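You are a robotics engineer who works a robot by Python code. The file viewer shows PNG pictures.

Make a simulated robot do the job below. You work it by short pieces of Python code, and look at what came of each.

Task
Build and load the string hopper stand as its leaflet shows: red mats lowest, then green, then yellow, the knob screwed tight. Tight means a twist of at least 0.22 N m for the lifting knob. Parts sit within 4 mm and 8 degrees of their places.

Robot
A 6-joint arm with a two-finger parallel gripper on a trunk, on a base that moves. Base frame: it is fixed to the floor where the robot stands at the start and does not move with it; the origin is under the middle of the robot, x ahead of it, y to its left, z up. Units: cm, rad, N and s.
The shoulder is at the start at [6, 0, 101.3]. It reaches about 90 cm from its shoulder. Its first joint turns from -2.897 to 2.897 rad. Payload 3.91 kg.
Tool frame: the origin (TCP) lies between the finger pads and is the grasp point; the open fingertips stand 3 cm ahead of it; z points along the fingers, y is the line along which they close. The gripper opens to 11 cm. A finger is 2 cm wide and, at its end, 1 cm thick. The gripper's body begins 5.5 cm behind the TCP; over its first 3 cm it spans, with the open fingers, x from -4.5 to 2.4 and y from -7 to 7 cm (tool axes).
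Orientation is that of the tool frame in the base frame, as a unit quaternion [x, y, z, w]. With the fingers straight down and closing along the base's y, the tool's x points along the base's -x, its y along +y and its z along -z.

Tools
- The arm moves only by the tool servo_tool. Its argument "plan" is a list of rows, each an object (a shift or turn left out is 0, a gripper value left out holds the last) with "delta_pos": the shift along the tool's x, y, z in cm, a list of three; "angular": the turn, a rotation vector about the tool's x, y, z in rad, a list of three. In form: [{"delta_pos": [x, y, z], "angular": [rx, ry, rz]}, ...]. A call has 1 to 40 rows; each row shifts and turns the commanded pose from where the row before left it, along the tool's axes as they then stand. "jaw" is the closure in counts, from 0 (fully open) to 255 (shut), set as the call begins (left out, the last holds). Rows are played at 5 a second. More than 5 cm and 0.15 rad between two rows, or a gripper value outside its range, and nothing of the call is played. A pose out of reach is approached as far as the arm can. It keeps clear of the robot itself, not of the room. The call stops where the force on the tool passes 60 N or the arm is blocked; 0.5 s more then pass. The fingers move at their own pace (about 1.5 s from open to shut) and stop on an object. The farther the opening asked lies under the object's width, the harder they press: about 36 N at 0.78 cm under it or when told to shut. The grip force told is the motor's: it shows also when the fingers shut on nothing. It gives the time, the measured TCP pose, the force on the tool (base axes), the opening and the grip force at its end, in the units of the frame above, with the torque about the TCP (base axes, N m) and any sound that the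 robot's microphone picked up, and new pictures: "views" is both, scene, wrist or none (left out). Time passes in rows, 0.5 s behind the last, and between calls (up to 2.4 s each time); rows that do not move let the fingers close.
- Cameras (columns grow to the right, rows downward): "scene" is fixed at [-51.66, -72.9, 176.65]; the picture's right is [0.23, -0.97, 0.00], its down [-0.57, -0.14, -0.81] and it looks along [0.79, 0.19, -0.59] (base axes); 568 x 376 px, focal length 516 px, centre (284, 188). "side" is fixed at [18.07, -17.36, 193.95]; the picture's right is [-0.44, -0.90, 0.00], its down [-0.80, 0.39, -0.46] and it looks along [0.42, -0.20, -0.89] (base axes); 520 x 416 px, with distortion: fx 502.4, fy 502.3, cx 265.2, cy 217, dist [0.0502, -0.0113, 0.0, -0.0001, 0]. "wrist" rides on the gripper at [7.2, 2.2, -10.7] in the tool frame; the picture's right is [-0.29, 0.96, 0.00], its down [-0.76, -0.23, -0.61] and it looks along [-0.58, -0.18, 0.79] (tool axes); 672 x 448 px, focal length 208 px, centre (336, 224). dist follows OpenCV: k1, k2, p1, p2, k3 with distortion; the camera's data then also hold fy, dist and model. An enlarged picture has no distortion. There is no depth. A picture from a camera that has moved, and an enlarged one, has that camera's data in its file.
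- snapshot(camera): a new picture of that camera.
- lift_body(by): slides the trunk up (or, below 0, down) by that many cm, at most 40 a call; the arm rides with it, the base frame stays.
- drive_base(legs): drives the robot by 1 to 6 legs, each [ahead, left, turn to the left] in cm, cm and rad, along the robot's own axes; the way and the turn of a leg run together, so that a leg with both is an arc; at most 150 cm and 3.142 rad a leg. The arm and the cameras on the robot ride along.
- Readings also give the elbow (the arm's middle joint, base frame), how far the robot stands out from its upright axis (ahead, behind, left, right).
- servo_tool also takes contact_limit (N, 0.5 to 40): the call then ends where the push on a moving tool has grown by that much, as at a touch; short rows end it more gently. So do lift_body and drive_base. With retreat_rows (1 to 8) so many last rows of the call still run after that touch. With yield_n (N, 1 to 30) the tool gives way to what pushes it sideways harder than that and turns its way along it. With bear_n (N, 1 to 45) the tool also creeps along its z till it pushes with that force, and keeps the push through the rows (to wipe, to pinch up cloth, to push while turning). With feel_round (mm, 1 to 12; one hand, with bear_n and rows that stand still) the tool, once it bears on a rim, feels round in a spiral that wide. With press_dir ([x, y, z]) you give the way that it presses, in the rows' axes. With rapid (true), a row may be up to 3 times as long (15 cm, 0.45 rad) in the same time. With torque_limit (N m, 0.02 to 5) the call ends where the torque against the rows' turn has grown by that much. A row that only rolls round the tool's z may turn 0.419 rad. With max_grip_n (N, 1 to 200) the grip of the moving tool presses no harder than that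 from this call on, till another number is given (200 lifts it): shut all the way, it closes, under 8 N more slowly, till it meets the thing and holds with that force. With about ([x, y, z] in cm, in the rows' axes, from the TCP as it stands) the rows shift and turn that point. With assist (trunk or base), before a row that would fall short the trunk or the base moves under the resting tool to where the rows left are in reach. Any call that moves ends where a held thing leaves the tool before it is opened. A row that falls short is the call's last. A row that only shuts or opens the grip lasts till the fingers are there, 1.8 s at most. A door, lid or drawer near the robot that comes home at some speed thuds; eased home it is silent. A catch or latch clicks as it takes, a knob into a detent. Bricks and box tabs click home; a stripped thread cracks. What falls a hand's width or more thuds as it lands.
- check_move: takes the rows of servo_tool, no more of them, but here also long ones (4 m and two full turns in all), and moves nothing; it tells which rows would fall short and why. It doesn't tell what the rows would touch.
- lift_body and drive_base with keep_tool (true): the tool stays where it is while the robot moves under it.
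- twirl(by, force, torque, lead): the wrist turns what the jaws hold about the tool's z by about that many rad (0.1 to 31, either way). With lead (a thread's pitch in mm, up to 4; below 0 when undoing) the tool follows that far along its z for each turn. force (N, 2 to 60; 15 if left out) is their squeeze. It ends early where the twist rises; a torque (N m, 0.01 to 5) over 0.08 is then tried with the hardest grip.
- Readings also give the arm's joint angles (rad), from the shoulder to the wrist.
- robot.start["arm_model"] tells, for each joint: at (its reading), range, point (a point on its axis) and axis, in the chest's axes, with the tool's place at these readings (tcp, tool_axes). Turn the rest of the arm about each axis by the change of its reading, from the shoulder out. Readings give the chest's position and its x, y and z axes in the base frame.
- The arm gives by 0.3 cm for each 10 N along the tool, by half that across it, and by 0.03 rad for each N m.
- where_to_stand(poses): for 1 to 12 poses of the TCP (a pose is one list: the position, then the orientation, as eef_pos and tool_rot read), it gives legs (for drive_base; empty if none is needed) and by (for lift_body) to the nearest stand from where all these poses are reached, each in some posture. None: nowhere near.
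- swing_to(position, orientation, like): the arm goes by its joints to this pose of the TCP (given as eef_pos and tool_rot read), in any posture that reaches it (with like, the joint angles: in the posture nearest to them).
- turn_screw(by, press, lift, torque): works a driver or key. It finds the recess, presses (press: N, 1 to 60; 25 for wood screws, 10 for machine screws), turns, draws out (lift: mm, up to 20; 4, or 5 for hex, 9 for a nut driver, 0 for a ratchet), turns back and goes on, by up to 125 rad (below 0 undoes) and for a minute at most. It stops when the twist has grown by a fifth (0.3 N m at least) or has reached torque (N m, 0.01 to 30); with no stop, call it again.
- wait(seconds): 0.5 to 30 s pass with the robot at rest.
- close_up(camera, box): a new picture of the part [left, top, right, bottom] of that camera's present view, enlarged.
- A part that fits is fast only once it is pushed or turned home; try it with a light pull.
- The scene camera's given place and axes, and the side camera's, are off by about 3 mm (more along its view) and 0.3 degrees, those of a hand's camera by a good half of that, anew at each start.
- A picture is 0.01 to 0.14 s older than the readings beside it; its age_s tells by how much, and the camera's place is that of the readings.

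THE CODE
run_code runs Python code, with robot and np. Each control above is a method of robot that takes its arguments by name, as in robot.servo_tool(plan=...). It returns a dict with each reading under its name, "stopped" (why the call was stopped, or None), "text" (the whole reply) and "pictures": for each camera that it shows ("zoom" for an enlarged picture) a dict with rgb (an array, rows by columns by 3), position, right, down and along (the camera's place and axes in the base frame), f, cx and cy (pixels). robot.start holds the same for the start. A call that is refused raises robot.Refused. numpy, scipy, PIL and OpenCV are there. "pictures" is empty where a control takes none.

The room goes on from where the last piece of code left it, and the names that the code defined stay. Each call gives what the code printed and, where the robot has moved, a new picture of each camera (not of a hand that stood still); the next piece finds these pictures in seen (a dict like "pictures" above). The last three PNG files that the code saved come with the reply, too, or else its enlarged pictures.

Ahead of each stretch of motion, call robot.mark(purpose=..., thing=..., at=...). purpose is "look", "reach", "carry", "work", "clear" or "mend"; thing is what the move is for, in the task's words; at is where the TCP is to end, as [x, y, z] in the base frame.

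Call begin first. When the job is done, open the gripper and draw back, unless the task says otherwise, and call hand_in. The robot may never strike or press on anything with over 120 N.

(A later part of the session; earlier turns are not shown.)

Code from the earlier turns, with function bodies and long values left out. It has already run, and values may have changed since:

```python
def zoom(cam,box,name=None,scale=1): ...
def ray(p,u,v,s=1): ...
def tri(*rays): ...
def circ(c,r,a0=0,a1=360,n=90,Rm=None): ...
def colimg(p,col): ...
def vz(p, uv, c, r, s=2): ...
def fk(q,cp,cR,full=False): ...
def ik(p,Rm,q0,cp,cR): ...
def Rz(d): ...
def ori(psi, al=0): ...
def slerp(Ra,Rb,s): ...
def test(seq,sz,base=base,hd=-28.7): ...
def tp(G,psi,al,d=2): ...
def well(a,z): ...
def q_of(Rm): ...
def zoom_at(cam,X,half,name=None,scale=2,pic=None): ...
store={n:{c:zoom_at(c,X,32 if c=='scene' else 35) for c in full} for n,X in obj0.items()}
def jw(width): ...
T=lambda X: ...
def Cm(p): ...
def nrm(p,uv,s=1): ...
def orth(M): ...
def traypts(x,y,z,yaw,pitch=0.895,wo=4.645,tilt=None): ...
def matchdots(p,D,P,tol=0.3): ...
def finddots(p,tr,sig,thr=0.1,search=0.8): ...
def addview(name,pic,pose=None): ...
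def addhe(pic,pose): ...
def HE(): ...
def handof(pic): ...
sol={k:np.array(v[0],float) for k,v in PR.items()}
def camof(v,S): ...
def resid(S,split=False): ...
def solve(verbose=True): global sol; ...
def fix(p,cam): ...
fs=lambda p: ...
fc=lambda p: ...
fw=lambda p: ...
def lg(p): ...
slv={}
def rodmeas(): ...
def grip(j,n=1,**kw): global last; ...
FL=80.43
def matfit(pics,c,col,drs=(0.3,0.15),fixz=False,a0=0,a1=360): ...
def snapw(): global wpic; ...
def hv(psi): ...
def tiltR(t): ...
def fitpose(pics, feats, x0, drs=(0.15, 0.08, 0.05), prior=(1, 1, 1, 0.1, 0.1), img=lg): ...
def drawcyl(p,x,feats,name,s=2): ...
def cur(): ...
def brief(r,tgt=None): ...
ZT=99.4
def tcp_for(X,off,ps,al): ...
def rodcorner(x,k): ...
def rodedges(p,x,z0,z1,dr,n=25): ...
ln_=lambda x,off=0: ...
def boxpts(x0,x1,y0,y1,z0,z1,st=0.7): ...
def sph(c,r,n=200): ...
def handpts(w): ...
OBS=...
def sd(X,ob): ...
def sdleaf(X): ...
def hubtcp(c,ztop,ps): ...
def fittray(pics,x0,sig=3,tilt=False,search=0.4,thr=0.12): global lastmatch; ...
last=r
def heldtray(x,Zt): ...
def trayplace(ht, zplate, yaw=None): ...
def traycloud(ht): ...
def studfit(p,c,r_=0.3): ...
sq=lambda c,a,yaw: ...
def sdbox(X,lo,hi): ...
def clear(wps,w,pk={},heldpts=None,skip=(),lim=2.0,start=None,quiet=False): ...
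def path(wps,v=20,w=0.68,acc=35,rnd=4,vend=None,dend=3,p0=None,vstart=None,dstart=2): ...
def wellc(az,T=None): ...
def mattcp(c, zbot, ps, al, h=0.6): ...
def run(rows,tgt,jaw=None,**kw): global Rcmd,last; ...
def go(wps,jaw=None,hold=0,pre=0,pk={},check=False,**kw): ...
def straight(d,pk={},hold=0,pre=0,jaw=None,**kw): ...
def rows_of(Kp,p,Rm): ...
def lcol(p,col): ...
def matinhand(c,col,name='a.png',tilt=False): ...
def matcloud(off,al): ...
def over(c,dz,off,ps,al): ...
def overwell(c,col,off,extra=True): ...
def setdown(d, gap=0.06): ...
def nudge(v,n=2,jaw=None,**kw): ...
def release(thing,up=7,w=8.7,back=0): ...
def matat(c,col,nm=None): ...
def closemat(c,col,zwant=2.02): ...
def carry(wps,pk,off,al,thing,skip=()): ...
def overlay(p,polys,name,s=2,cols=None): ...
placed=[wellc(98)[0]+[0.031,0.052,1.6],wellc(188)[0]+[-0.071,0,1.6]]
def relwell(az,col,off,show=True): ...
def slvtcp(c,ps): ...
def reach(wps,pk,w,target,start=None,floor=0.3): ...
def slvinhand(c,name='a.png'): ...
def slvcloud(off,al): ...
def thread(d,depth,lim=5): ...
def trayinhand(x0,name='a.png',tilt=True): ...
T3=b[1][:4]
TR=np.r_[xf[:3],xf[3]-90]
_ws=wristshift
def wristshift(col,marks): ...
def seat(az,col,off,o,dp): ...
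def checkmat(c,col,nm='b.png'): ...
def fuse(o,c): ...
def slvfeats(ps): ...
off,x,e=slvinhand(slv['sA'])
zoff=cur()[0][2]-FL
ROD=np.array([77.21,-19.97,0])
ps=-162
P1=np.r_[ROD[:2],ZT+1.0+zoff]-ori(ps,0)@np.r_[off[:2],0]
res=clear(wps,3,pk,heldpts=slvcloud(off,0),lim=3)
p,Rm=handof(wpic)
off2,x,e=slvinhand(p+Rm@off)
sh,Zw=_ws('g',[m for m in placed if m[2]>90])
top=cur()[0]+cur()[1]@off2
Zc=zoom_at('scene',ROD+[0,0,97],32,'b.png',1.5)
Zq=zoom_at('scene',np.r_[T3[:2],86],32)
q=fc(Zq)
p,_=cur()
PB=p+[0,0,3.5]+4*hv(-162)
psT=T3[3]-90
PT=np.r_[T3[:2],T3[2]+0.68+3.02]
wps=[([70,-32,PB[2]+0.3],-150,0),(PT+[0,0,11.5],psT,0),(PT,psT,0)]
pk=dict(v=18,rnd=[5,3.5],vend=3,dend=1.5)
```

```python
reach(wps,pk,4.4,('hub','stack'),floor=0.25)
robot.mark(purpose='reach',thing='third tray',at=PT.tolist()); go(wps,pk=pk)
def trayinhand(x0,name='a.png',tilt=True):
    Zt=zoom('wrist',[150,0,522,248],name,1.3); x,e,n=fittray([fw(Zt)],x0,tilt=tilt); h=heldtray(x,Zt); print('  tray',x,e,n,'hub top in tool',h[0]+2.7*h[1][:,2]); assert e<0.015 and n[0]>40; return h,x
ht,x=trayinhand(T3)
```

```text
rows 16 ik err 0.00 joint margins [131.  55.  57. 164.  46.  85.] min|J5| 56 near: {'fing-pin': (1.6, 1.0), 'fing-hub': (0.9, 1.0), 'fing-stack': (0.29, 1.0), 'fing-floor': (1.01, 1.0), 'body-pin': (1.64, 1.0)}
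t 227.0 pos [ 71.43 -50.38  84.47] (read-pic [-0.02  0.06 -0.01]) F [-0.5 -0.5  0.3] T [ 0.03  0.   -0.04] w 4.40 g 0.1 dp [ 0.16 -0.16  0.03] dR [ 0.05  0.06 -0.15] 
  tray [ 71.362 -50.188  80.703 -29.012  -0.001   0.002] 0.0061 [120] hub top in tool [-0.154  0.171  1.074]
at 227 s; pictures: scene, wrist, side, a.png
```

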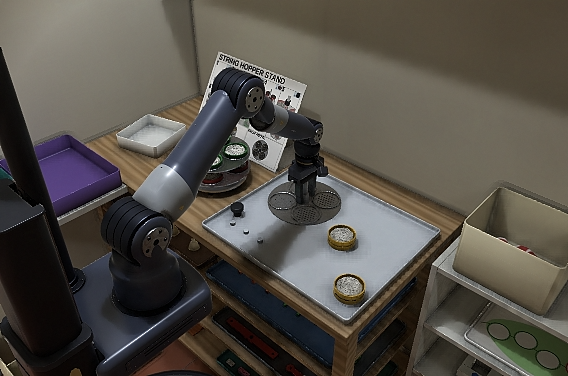

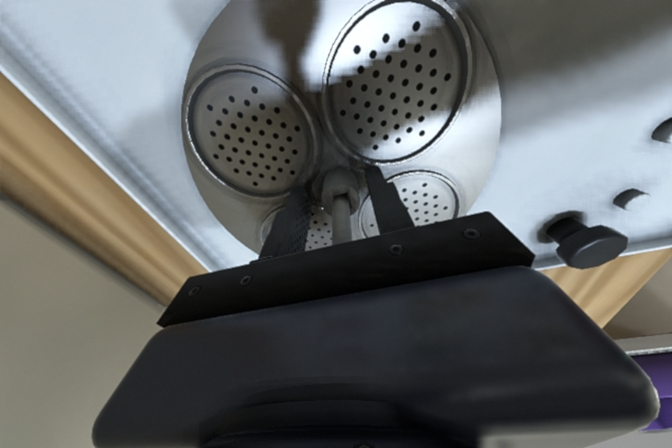

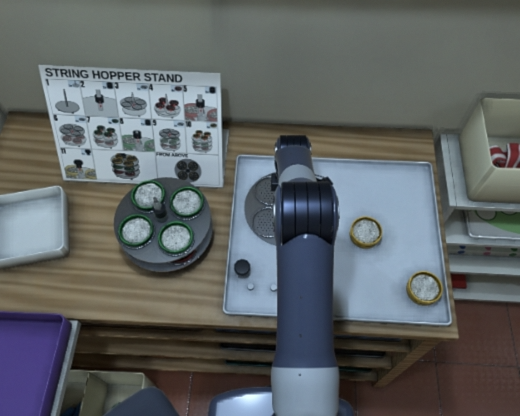

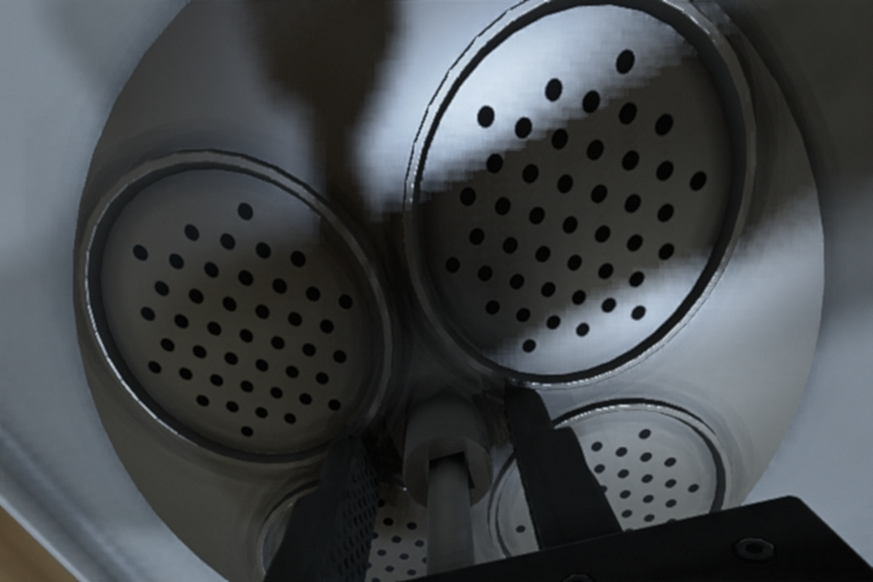

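```python
hb=ht[0]+2.7*ht[1][:,2]; v=cur()[1]@((hb-np.array([-0.03,-0.06,1.0]))*0.75)
nudge(v,n=4,jaw=jw(2.05),max_grip_n=20)
ht,x=trayinhand(T3); assert 2.4<last['grip_width']<2.62 and last['gripper_force']>9
RYAW=-37.15
Rt=ori(0,0)@ht[1]; y0=np.degrees(np.arctan2(Rt[1,0],Rt[0,0])); ps1=(RYAW-y0+127+45)%90-45-127; P1=np.r_[ROD[:2],ZT+1.3]-ori(ps1,0)@ht[0]; p,_=cur(); print(P1,ps1)
del OBS['stack'],OBS['hub']; OBS['pin']=(T3[:2],.56,80,88.4)
wps=[(p+[0,0,14],psT,0),(np.r_[p[:2]+[0.7,8],P1[2]+1.6],psT-2,0),(P1+[-0.8,-4,1.6],ps1,0),(P1,ps1,0)]; pk=dict(v=16,w=0.55,rnd=[4,6,3],vend=4,dend=1.5,acc=25,vstart=5.5,dstart=8)
res=clear(wps,2.6,pk,heldpts=traycloud(ht),lim=3); assert res[('held','rod')][0]>0.8 and res[('held','pin')][0]>0.7
robot.mark(purpose='carry',thing='third tray',at=P1.tolist()); go(wps,pk=pk,hold=1)
p,Rm=handof(wpic); ht,x=trayinhand(np.r_[p+Rm@ht[0],RYAW])
Zc=zoom_at('scene',ROD+[0,0,98],42,'c.png',1.5); Zs=zoom_at('side',ROD+[0,0,100],60,'b.png',1.5)
xf,e,n=fittray([fc(Zc),fs(Zs)],x,sig=2,thr=0.08); print(xf,e,n,'offset',xf[:2]-ROD[:2],xf[3]-RYAW)
```

```text
t 228.2 pos [ 71.17 -50.22  84.4 ] (read-pic [-0.01 -0.08 -0.1 ]) F [-0.3 -0.3  0.6] T [ 0.24  0.15 -0.04] w 2.52 g 17.8 dp [-0.16 -0.01 -0.02] dR [-0.09 -0.19 -0.32] 
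    mean force: [0.09, 0.21, -0.05]
  tray [ 71.287 -50.187  80.807 -29.129  -0.006   0.002] 0.006 [120] hub top in tool [-0.067 -0.098  0.938]
[ 77.108 -19.954 104.338] -127.41296183072987
rows 24 ik err 0.00 joint margins [130.  55.  50. 164.  35.  85.] min|J5| 56 near: {'fing-pin': (0.65, 0.29), 'fing-floor': (0.97, 0.0), 'body-pin': (1.5, 0.0), 'held-pin': (0.93, 0.0), 'held-rimB': (2.72, 0.0), 'held-rimL': (2.38, 0.0), 'held-floor': (-0.05, 0.0), 'held-rod': (1.17, 0.98), 'fing-rod': (1.97, 1.0)}
t 233.6 pos [ 77.17 -19.9  104.25] (read-pic [-0.02 -0.02 -0.02]) F [ 0.5 -0.1 -3.6] T [ 0.   -0.01  0.  ] w 2.48 g 17.7 dp [ 0.06  0.06 -0.09] dR [-0.04  0.04  0.31] 
  tray [ 77.284 -19.897 100.626 -36.807  -0.001   0.002] 0.0048 [121] hub top in tool [-0.059 -0.089  0.936]
[ 77.193 -19.941 100.674 -36.971   0.      0.   ] 0.0072 [147, 60] offset [-0.017  0.029] 0.1785701715702004
at 234 s; pictures: scene, wrist, side, a.png, c.png, b.png
```

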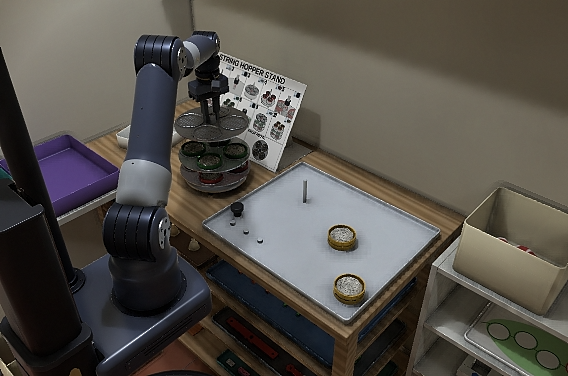

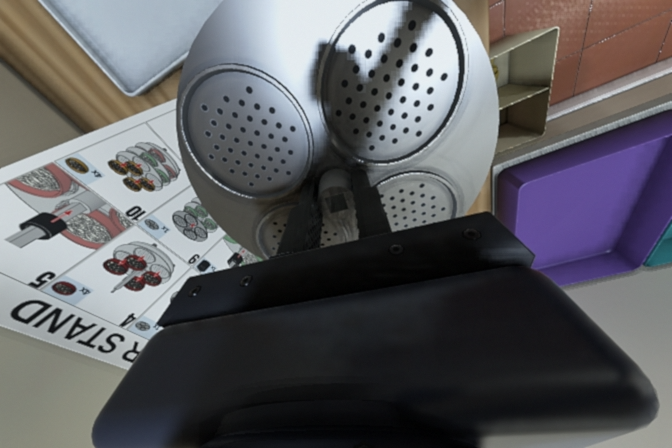

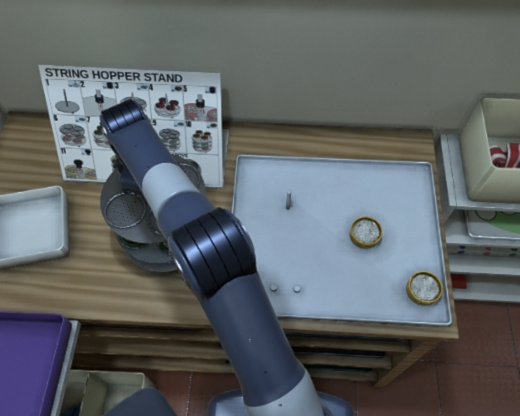

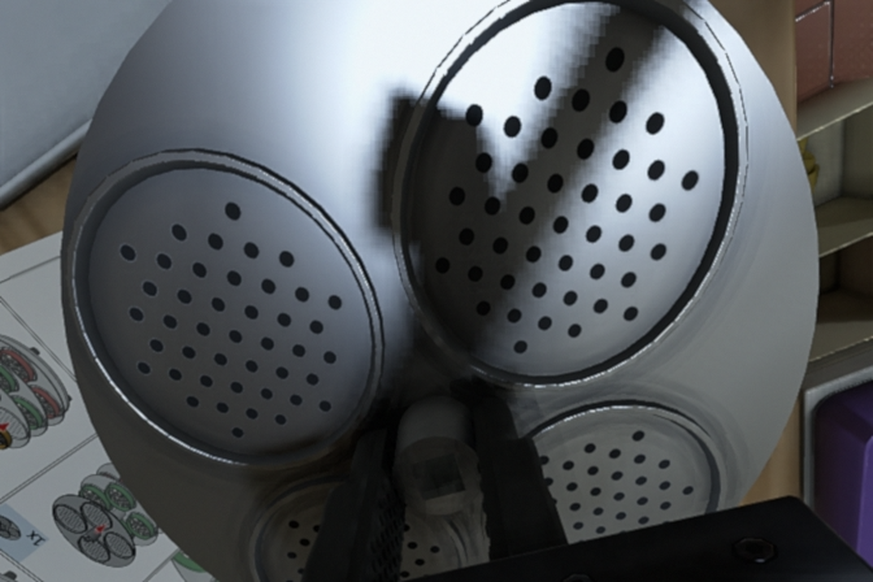

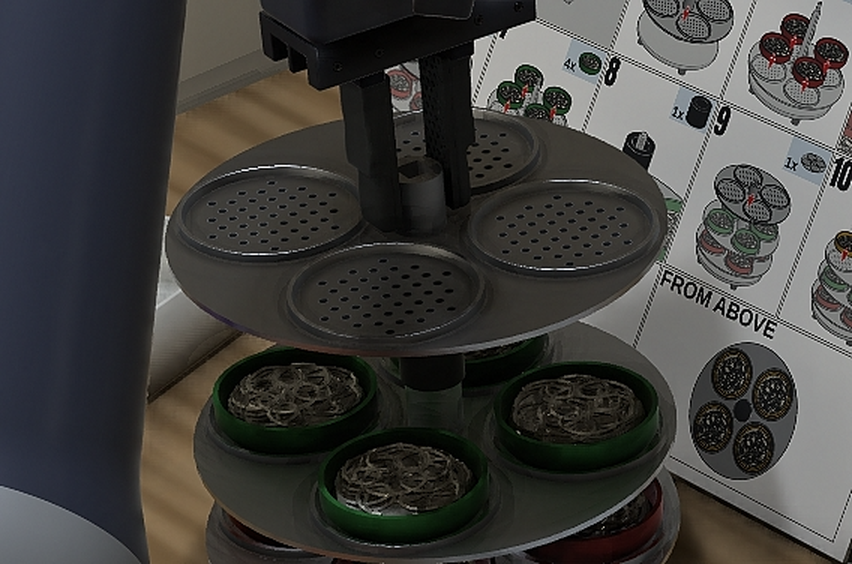

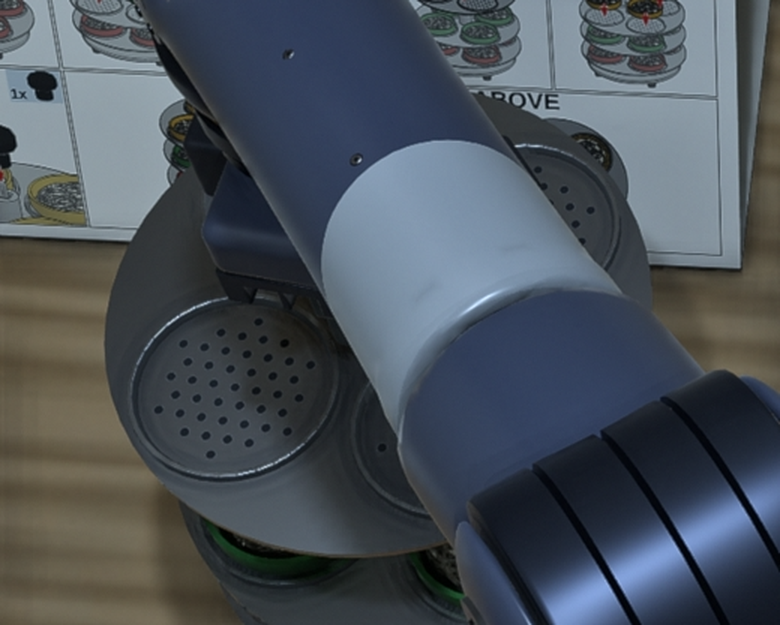

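```python
robot.mark(purpose='carry',thing='third tray',at=[77.17,-19.93,98.95])
r=thread([0.01,-0.03],100.674-95.28-0.08,lim=9)
p,Rm=handof(wpic); ht,x=trayinhand(np.r_[p+Rm@ht[0],RYAW])
Zc=zoom_at('scene',ROD+[0,0,94],42,'c.png',1.5); Zs=zoom_at('side',ROD+[0,0,96],60)
xf,e,n=fittray([fc(Zc),fs(Zs)],x,sig=2,thr=0.08); print(xf,e,n,'offset',xf[:2]-ROD[:2],xf[3]-RYAW)
```

```text
t 236.7 pos [ 77.12 -19.91  99.02] (read-pic [-0.01  0.11 -0.09]) F [-2.  -1.6 -1.7] T [-0.01  0.01 -0.06] w 2.48 g 17.7 dp [-0.07  0.02  0.09] dR [-0.05  0.12  0.3 ] 
  tray [ 77.212 -19.974  95.434 -36.814  -0.001   0.005] 0.0047 [123] hub top in tool [-0.056 -0.089  0.933]
[ 77.208 -19.969  95.424 -36.977   0.      0.   ] 0.0091 [148, 54] offset [-0.002  0.001] 0.17314824998904754
at 237 s; pictures: scene, wrist, side, a.png, c.png
```

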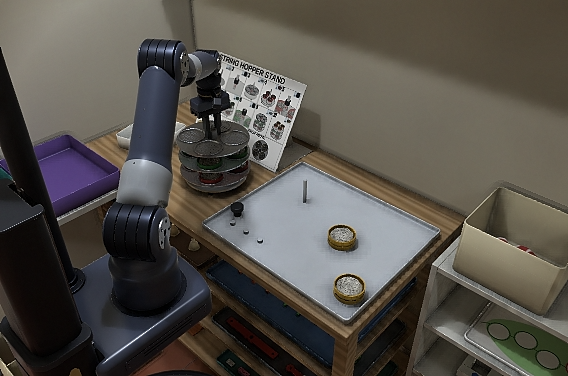

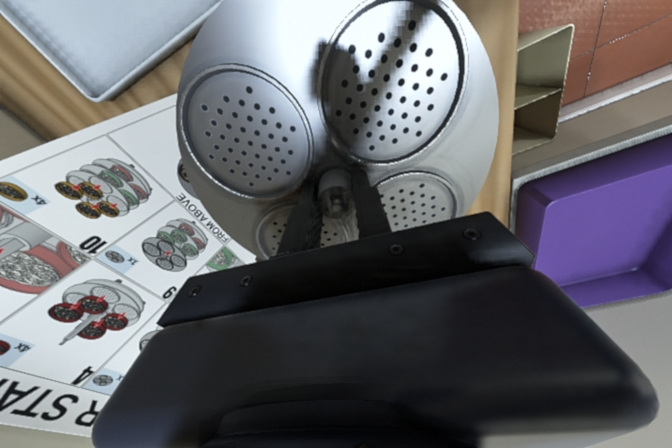

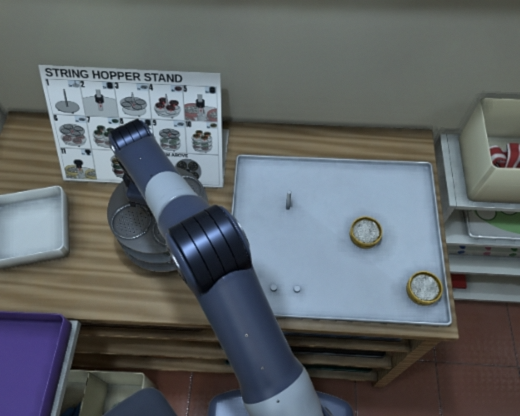

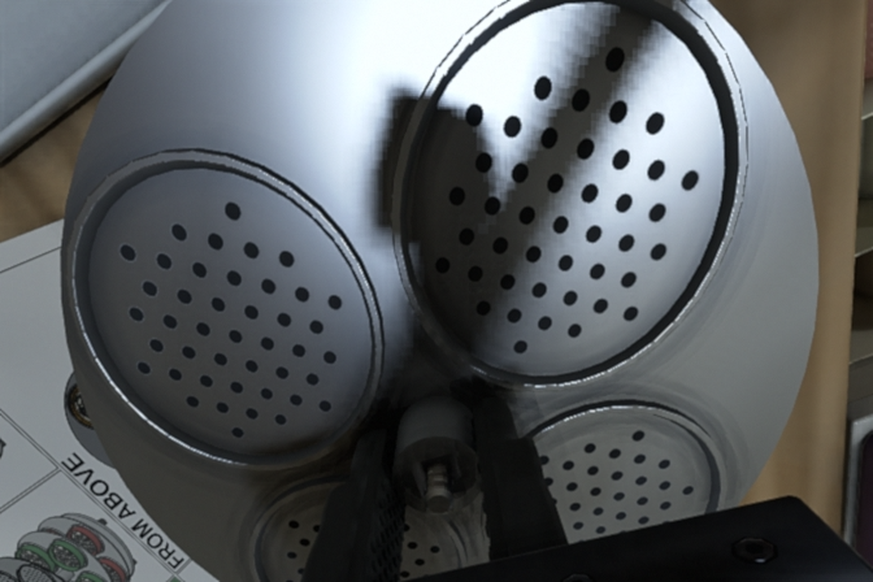

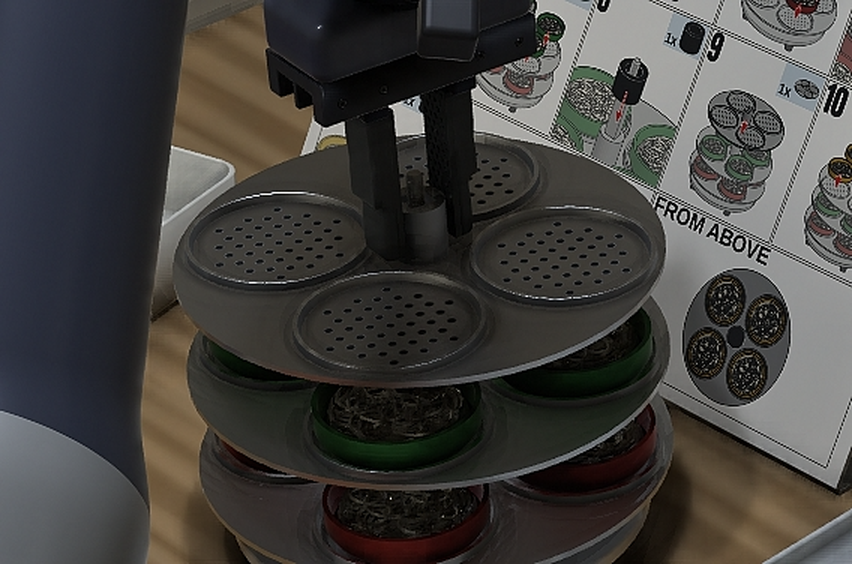

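```python
for k in ('w98','w-82','w8','w188','slv3'): OBS.pop(k)
OBS['tier']=(ROD[:2],11.15,82,95.28+.4); OBS['slv1']=(ROD[:2],1.3,82,97.98); yawk=0
p,_=cur(); PB=p+[0,0,5]; PK=mattcp(sol['y2'],82.02,-115,0,h=0.57)
wps=[([66,-33,PB[2]+0.3],-124,0),(PK+[0.6,0.8,10],-115,0),(PK,-115,0)]; pk=dict(v=21,rnd=[7,5],vend=4,dend=2)
reach(wps,pk,8.9,('y2',),start=(PB,ps1,0))
release('third tray',up=5,w=4.4)
robot.mark(purpose='reach',thing='yellow mat',at=PK.tolist()); go(wps,pk=pk,jaw=jw(8.9))
Za=zoom_at('scene',ROD+[0,0,95],42,'b.png',1.5); Zb=zoom_at('side',ROD+[0,0,95],58); xf,e,n=fittray([fc(Za),fs(Zb)],np.r_[ROD[:2],95.28,RYAW],sig=2,thr=0.08); print(xf,e,n)
assert abs(xf[2]-95.28)<0.15; TR=xf[:4].copy()
off=closemat(sol['y2'],'y'); OBS['y2']=(sol['y2'][:2],3.8,80,82.02)
p,_=cur(); c,a=wellc(98); ps,al=-88,0; PW=over(c,1.0,off,ps,al)
wps=[(p+[0.6,1,10],-114,al),([62,-24,PW[2]+4.5],ps-2,al),(PW+[-1,0.2,4.2],ps,al),(PW,ps,al)]; pk=dict(v=20,rnd=[6,8,3],vend=5,dend=1.5,vstart=6,dstart=1,acc=30)
clear(wps,7.6,pk,heldpts=matcloud(off,al),lim=3)
```

```text
rows 22 ik err 0.00 joint margins [125.  68.  50. 164.  35.  39.] min|J5| 43 near: {'fing-y2': (0.61, 0.93), 'fing-rimF': (1.84, 1.0), 'fing-floor': (2.18, 1.0)}
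t 238.5 pos [ 77.2  -19.96 104.1 ] (read-pic [-0.11  0.04 -0.11]) F [ 0.2 -0.2  0.1] T [-0.03 -0.02 -0.02] w 4.38 g 0.0 dp [ 0.08 -0.05  0.07] dR [-0.15 -0.03  0.07] 
t 243.9 pos [ 37.23 -68.16  85.37] (read-pic [ 0.14  0.12 -0.16]) F [ 0.1 -0.6 -0.3] T [-0.02 -0.02 -0.01] w 8.82 g 0.1 dp [-0.1   0.16 -0.24] dR [-0.09 -0.38  0.08] 
[ 77.213 -19.96   95.273 -36.875   0.      0.   ] 0.0037 [47, 172]
t 245.1 pos [ 37.48 -68.26  85.5 ] (read-pic [0.05 0.02 0.1 ]) F [-0.4  0.2  1.8] T [ 0.   -0.01  0.02] w 7.51 g 9.1 dp [ 0.03 -0.    0.05] dR [-0.02 -0.25  0.08] 
    mean force: [0.13, -0.23, 0.33]
  before [-0.094 -0.293  1.933] held [-0.103 -0.118  2.012] 0.0059
rows 24 ik err 0.00 joint margins [123.  67.  49. 164.  38.  40.] min|J5| 43 near: {'fing-y2': (0.48, 0.0), 'fing-rimF': (2.5, 0.0), 'fing-floor': (2.07, 0.0), 'held-y2': (-0.13, 0.0), 'held-rimR': (1.5, 0.0), 'held-floor': (1.46, 0.0), 'fing-rod': (2.59, 0.81), 'held-rod': (1.99, 1.0), 'held-slv1': (1.53, 1.0), 'held-tier': (0.59, 1.0), 'fing-tier': (1.2, 1.0)}
at 245 s; pictures: scene, wrist, side, b.png, a.png
```

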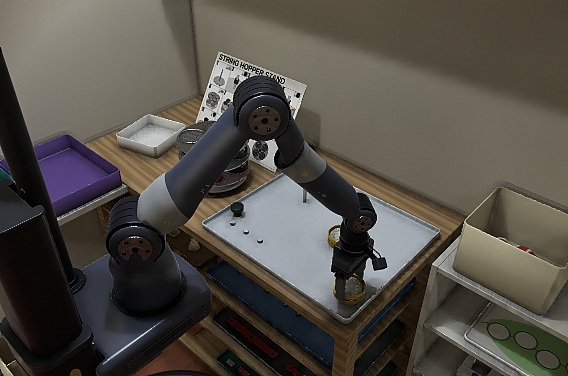

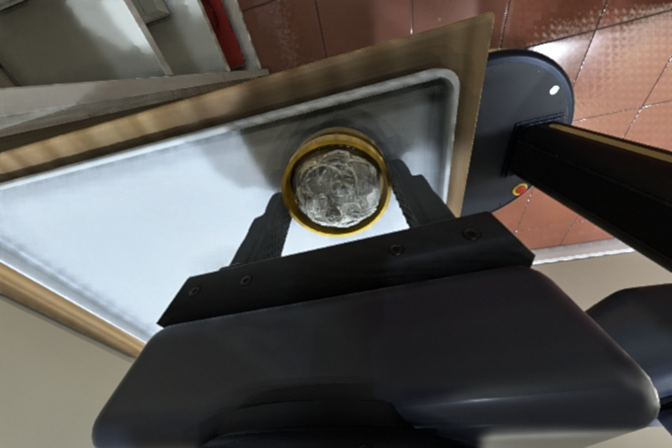

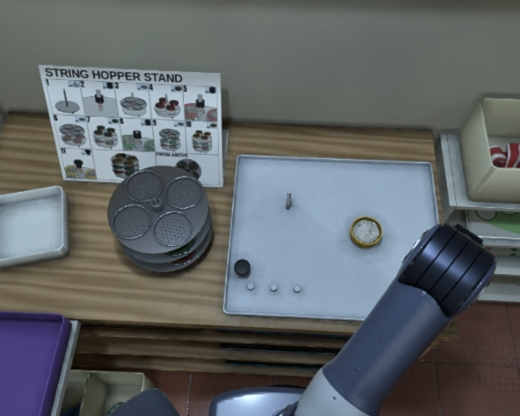

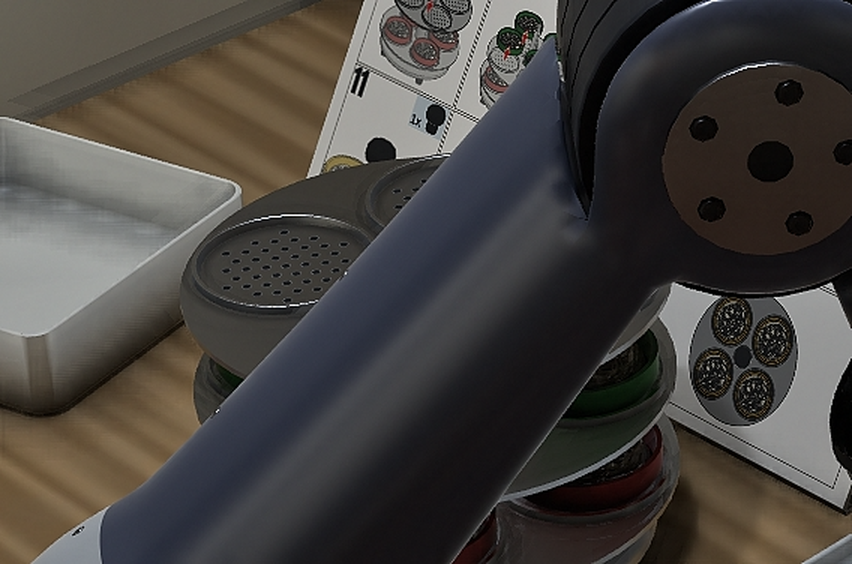

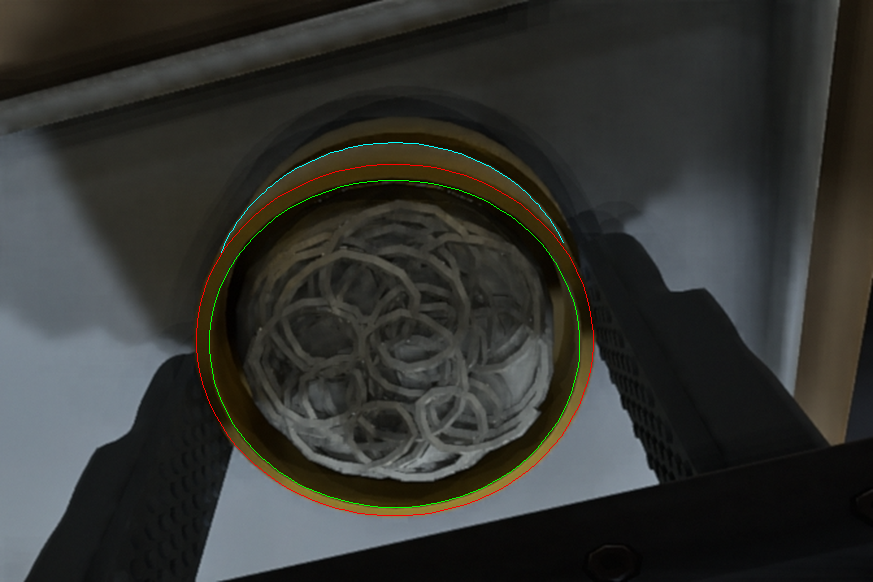

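```python
dp=carry(wps,pk,off,al,'yellow mat')
o=relwell(98,'y',off)
```

```text
rows 24 ik err 0.00 joint margins [123.  67.  49. 164.  38.  40.] min|J5| 43 near: {'fing-y2': (0.48, 0.0), 'fing-floor': (2.07, 0.0), 'held-y2': (-0.13, 0.0), 'held-rimR': (1.5, 0.0), 'held-floor': (1.46, 0.0), 'held-rod': (1.99, 1.0), 'held-slv1': (1.53, 1.0), 'held-tier': (0.59, 1.0), 'fing-tier': (1.2, 1.0)}
t 251.0 pos [ 76.36 -13.72  99.97] (read-pic [ 0.11  0.07 -0.08]) F [ 0.5  0.4 -0.8] T [ 0.   -0.01  0.01] w 7.50 g 8.1 dp [ 0.19 -0.19  0.09] dR [-0.19  0.04 -0.47] 
    off the commanded turn by [-0.19  0.04 -0.48]
   dots [-0.04  0.04  0.03] 0.0094 [100]
   {'robot': [0.19, -0.2, 1.09], 'wrist': [0.18, -0.27, 1.09], 'scene': [0.41, -0.27, 1.09]}
at 251 s; pictures: scene, wrist, side, a.png
```

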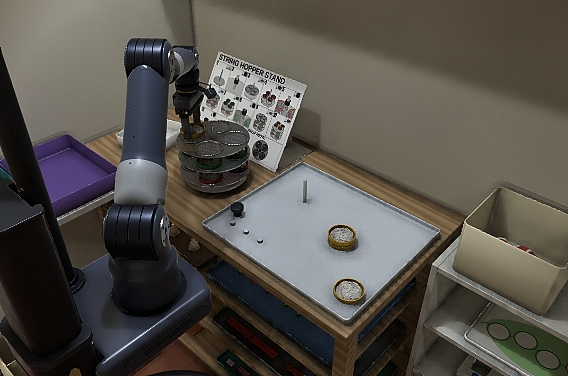

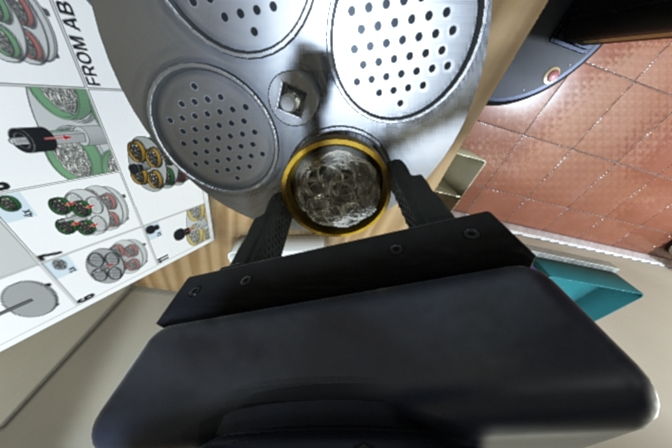

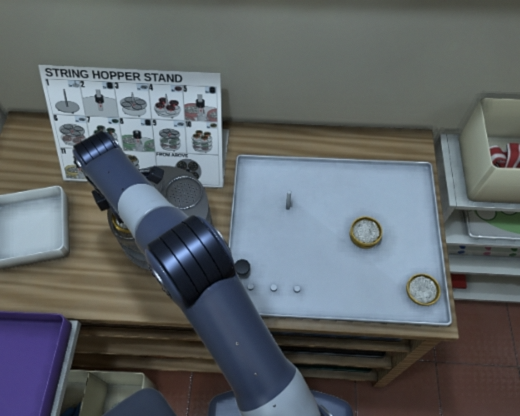

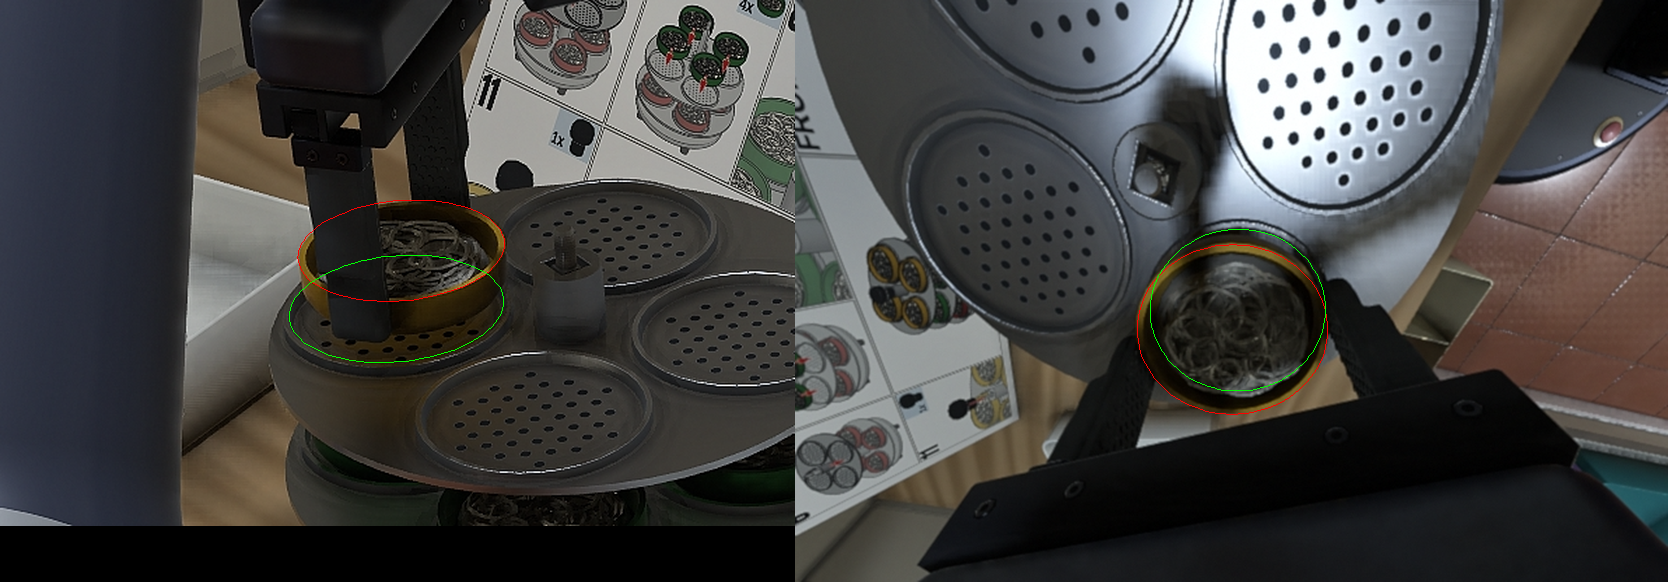

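```python
cprev=seat(98,'y',off,o,dp*0.6)
low=matat(np.r_[sol['y2'][:2],82.02],'y'); print(low); cl=np.r_[low[0][:2],82.02]; OBS['y2']=(cl[:2],3.8,80,82.02)
p,_=cur(); PB=p+[0,0,5]; PK=mattcp(cl,FL,-112,0,h=0.68)
wps=[([62,-24,PB[2]+0.3],-92,0),(PK+[0.6,1,10],-112,0),(PK,-112,0)]; pk=dict(v=21,rnd=[8,5],vend=4,dend=2)
reach(wps,pk,8.8,('y2',),start=(PB,-88,0))
release('yellow mat',up=5,w=8.8)
robot.mark(purpose='reach',thing='yellow mat',at=PK.tolist()); go(wps,pk=pk)
checkmat(cprev,'y')
off=closemat(cl,'y'); del OBS['y2']
p,_=cur(); c,a=wellc(-82); ps,al=-88,0; PW=over(c,1.0,off,ps,al)
wps=[(p+[0.6,0.6,11],-112,al),([65,-40,PW[2]+3.5],ps-4,al),(PW+[-0.8,-0.8,3.5],ps,al),(PW,ps,al)]; pk=dict(v=20,rnd=[6,8,3],vend=5,dend=1.5,vstart=6,dstart=1.5,acc=30)
dp=carry(wps,pk,off,al,'yellow mat')
o=relwell(-82,'y',off)
```

```text
fused [ 0.21 -0.31  1.11]
t 252.1 pos [ 76.14 -13.45  98.73] (read-pic [-0.09  0.13  0.11]) F [ 0.7  0.1 -1. ] T [ 0.    0.01 -0.02] w 7.50 g 8.7 dp [-0.04 -0.01 -0.22] dR [-0.27  0.08 -0.05] 
   dots [ 0.06 -0.03 -0.15] 0.0108 [93]
   {'robot': [-0.03, 0.07, -0.16], 'wrist': [-0.05, 0.04, -0.06], 'scene': [0.26, 0.08, -0.11]}
   fused [-0.02 -0.   -0.06]
(array([ 37.343, -68.307,  82.023]), 0.007, [72, 72])
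rows 23 ik err 0.00 joint margins [123.  66.  48. 164.  36.  36.] min|J5| 41 near: {'fing-rod': (1.79, 0.13), 'fing-y2': (0.59, 0.96), 'fing-rimF': (1.67, 1.0), 'fing-floor': (0.7, 1.0)}
t 254.3 pos [ 76.11 -13.41 104.02] (read-pic [-0.05  0.19 -0.09]) F [-0.3 -0.4 -0.4] T [ 0.02 -0.04 -0.04] w 8.81 g 0.1 dp [-0.02  0.03  0.29] dR [ 0.22 -0.06 -0.04] 
t 259.9 pos [ 37.33 -68.36  83.91] (read-pic [-0.06  0.07 -0.03]) F [ 0.7 -0.3  0.6] T [ 0.01  0.03 -0.01] w 8.81 g 0.0 dp [-0.01 -0.06 -0.22] dR [ 0.14 -0.2   0.24] 
seated mat off by [-0.15 -0.06 -0.03] (0.008, [71, 72])
t 261.9 pos [ 37.45 -68.32  83.88] (read-pic [ 0.06  0.03 -0.07]) F [ 0.1  0.  -0.1] T [-0.01 -0.01  0.  ] w 7.49 g 7.4 dp [ 0.08  0.06 -0.09] dR [ 0.23 -0.07  0.2 ] 
    mean force: [-0.15, -0.05, 0.1]
  before [-0.21  -0.096  1.951] held [-0.168 -0.114  1.952] 0.0062
rows 22 ik err 0.00 joint margins [125.  66.  51. 164.  38.  37.] min|J5| 41 near: {'fing-rimF': (1.96, 0.0), 'fing-floor': (0.45, 0.0), 'held-rimR': (1.44, 0.0), 'held-floor': (-0.1, 0.0), 'held-slv1': (1.5, 1.0), 'held-rod': (1.95, 1.0), 'held-tier': (0.59, 1.0), 'fing-tier': (1.14, 1.0)}
t 267.7 pos [ 78.14 -26.86  99.81] (read-pic [-0.06 -0.15 -0.08]) F [ 0.2 -0.7 -0.4] T [ 0.03 -0.01 -0.01] w 7.49 g 7.2 dp [ 0.1  -0.18 -0.01] dR [-0.1   0.1  -0.02] 
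   dots [0.06 0.12 0.01] 0.0455 [35]
   {'robot': [0.1, -0.19, 0.99], 'scene': [0.35, -0.23, 0.99]}
at 268 s; pictures: scene, wrist, side, b.png, a.png
```

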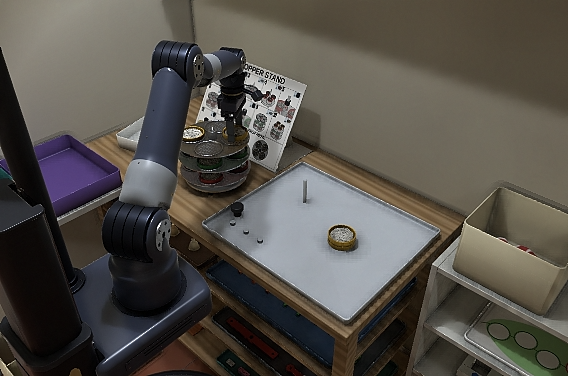

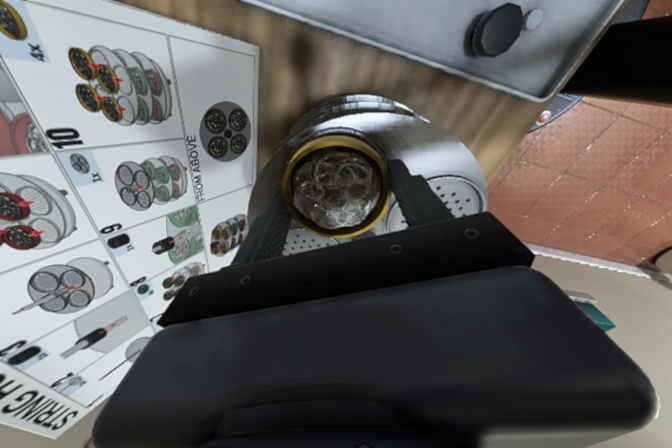

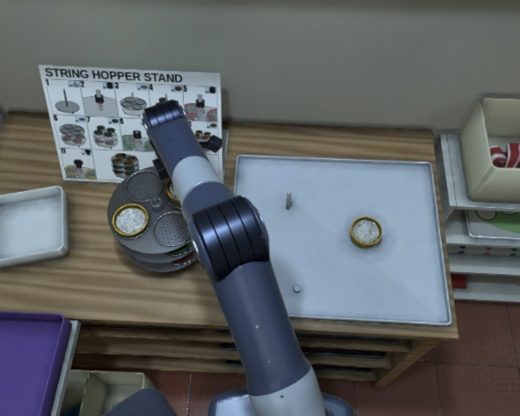

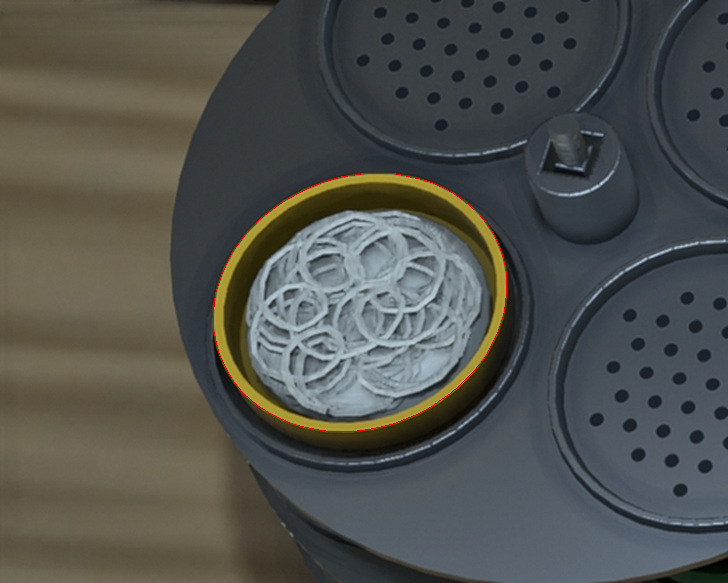

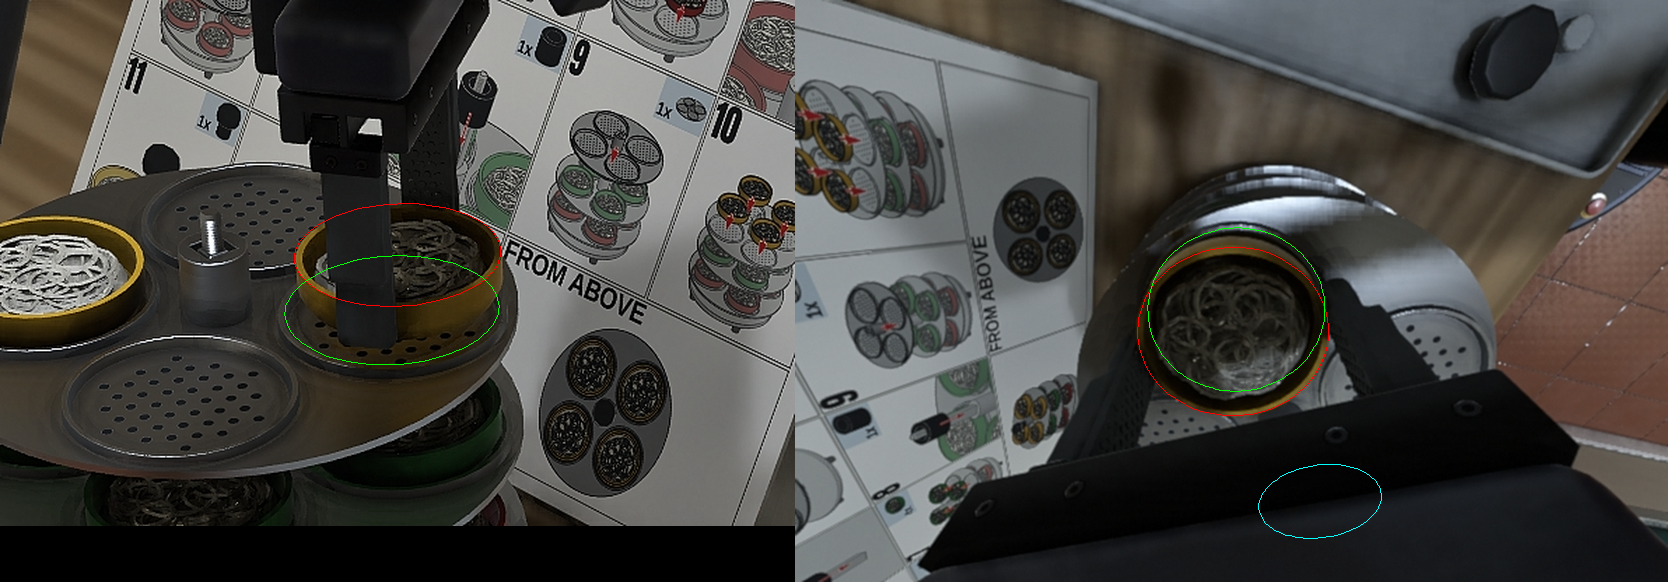

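```python
o['robot']=o['robot']-[0.06,0,0]; o['scene']=o['scene']-0.06*hv(23)
cprev=seat(-82,'y',off,o,dp*0.6)
p,_=cur(); PB=p+[0,0,3.5]; PK=mattcp(sol['y1'],82.02,-128,0,h=0.65)
wps=[([70,-39,PB[2]+0.3],-98,0),(PK+[0.6,1,10],-128,0),(PK,-128,0)]; pk=dict(v=21,rnd=[7,5],vend=4,dend=2)
reach(wps,pk,8.9,('y1',),start=(PB,-88,0))
release('yellow mat',up=3.5,w=8.9)
robot.mark(purpose='reach',thing='yellow mat',at=PK.tolist()); go(wps,pk=pk)
checkmat(cprev,'y')
off=closemat(sol['y1'],'y'); OBS['y1']=(sol['y1'][:2],3.8,80,82.02)
p,_=cur(); c,a=wellc(8); ps,al=-170,0; PW=over(c,1.0,off,ps,al)
wps=[(p+[0.6,1,11],-129,al),(PW+[-3,-19,3.6],ps+8,al),(PW+[0.1,-0.8,3.4],ps,al),(PW,ps,al)]; pk=dict(v=20,rnd=[6,8,3],vend=5,dend=1.5,vstart=6,dstart=1,acc=30)
t=robot.check_move(plan=rows_of(path(wps,**pk),*cur()))['text']; print(t); assert 'every row' in t
dp=carry(wps,pk,off,al,'yellow mat')
o=relwell(8,'y',off)
```

```text
fused [ 0.06 -0.32  1.03]
t 269.0 pos [ 78.03 -26.45  98.79] (read-pic [-0.1  -0.   -0.09]) F [-0.2 -0.5 -1. ] T [-0.02  0.   -0.02] w 7.49 g 7.6 dp [-0.07  0.12 -0.07] dR [-0.14  0.18 -0.03] 
   dots [ 0.04  0.08 -0.02] 0.0428 [35]
   {'robot': [-0.02, 0.22, -0.04], 'scene': [0.37, 0.14, -0.04]}
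   fused [0.04 0.06 0.04]
rows 17 ik err 0.00 joint margins [137.  62.  50. 164.  37.  73.] min|J5| 51 near: {'fing-w-82': (2.43, 0.04), 'fing-y1': (0.64, 0.93), 'fing-floor': (2.26, 1.0)}
t 270.8 pos [ 78.04 -26.54 102.21] (read-pic [-0.07  0.04  0.01]) F [ 0.  -0.2  0. ] T [0.01 0.   0.02] w 8.94 g 0.0 dp [ 0.02 -0.09 -0.07] dR [-0.21  0.26 -0.02] 
t 275.3 pos [ 55.47 -63.69  85.69] (read-pic [-0.11  0.03 -0.14]) F [-0.1  0.8  0.1] T [-0.04  0.    0.  ] w 8.94 g 0.1 dp [-0.22  0.07 -0.  ] dR [ 0.19 -0.18  0.03] 
seated mat off by [-0.02 -0.01  0.01] (0.004, [72])
t 276.5 pos [ 55.69 -63.68  85.64] (read-pic [ 0.   -0.02 -0.07]) F [ 0.1 -0.3  0.2] T [-0.01 -0.02 -0.01] w 7.51 g 8.5 dp [0.08 0.12 0.1 ] dR [0.35 0.06 0.06] 
    mean force: [0.5, 0.12, 0.15]
  before [-0.228 -0.225  2.175] held [-0.161 -0.102  2.078] 0.0084
every row is in reach
rows 21 ik err 0.00 joint margins [130.  55.  28. 164.  26.  73.] min|J5| 50 near: {'fing-y1': (0.62, 0.0), 'fing-floor': (2.21, 0.0), 'held-y1': (-0.06, 0.0), 'held-floor': (1.53, 0.0), 'held-rod': (1.88, 0.85), 'held-slv1': (1.52, 1.0), 'held-w-82': (1.68, 0.97), 'held-tier': (0.59, 1.0), 'held-w98': (1.75, 1.0), 'fing-w98': (1.77, 1.0), 'fing-w-82': (2.11, 1.0), 'fing-tier': (1.27, 1.0)}
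t 282.1 pos [ 83.81 -19.05  99.71] (read-pic [ 0.02  0.16 -0.04]) F [-0.6 -0.4 -0.9] T [ 0.   -0.01 -0.02] w 7.53 g 7.6 dp [ 0.23 -0.1  -0.24] dR [ 0.18  0.06 -0.16] 
   dots [ 0.2  -0.31  0.15] 0.0825 [53]
   {'robot': [0.23, -0.09, 0.76], 'wrist': [0.18, -0.07, 0.87], 'scene': [0.41, 0.05, 0.82]}
at 282 s; pictures: scene, wrist, side, b.png, a.png
```

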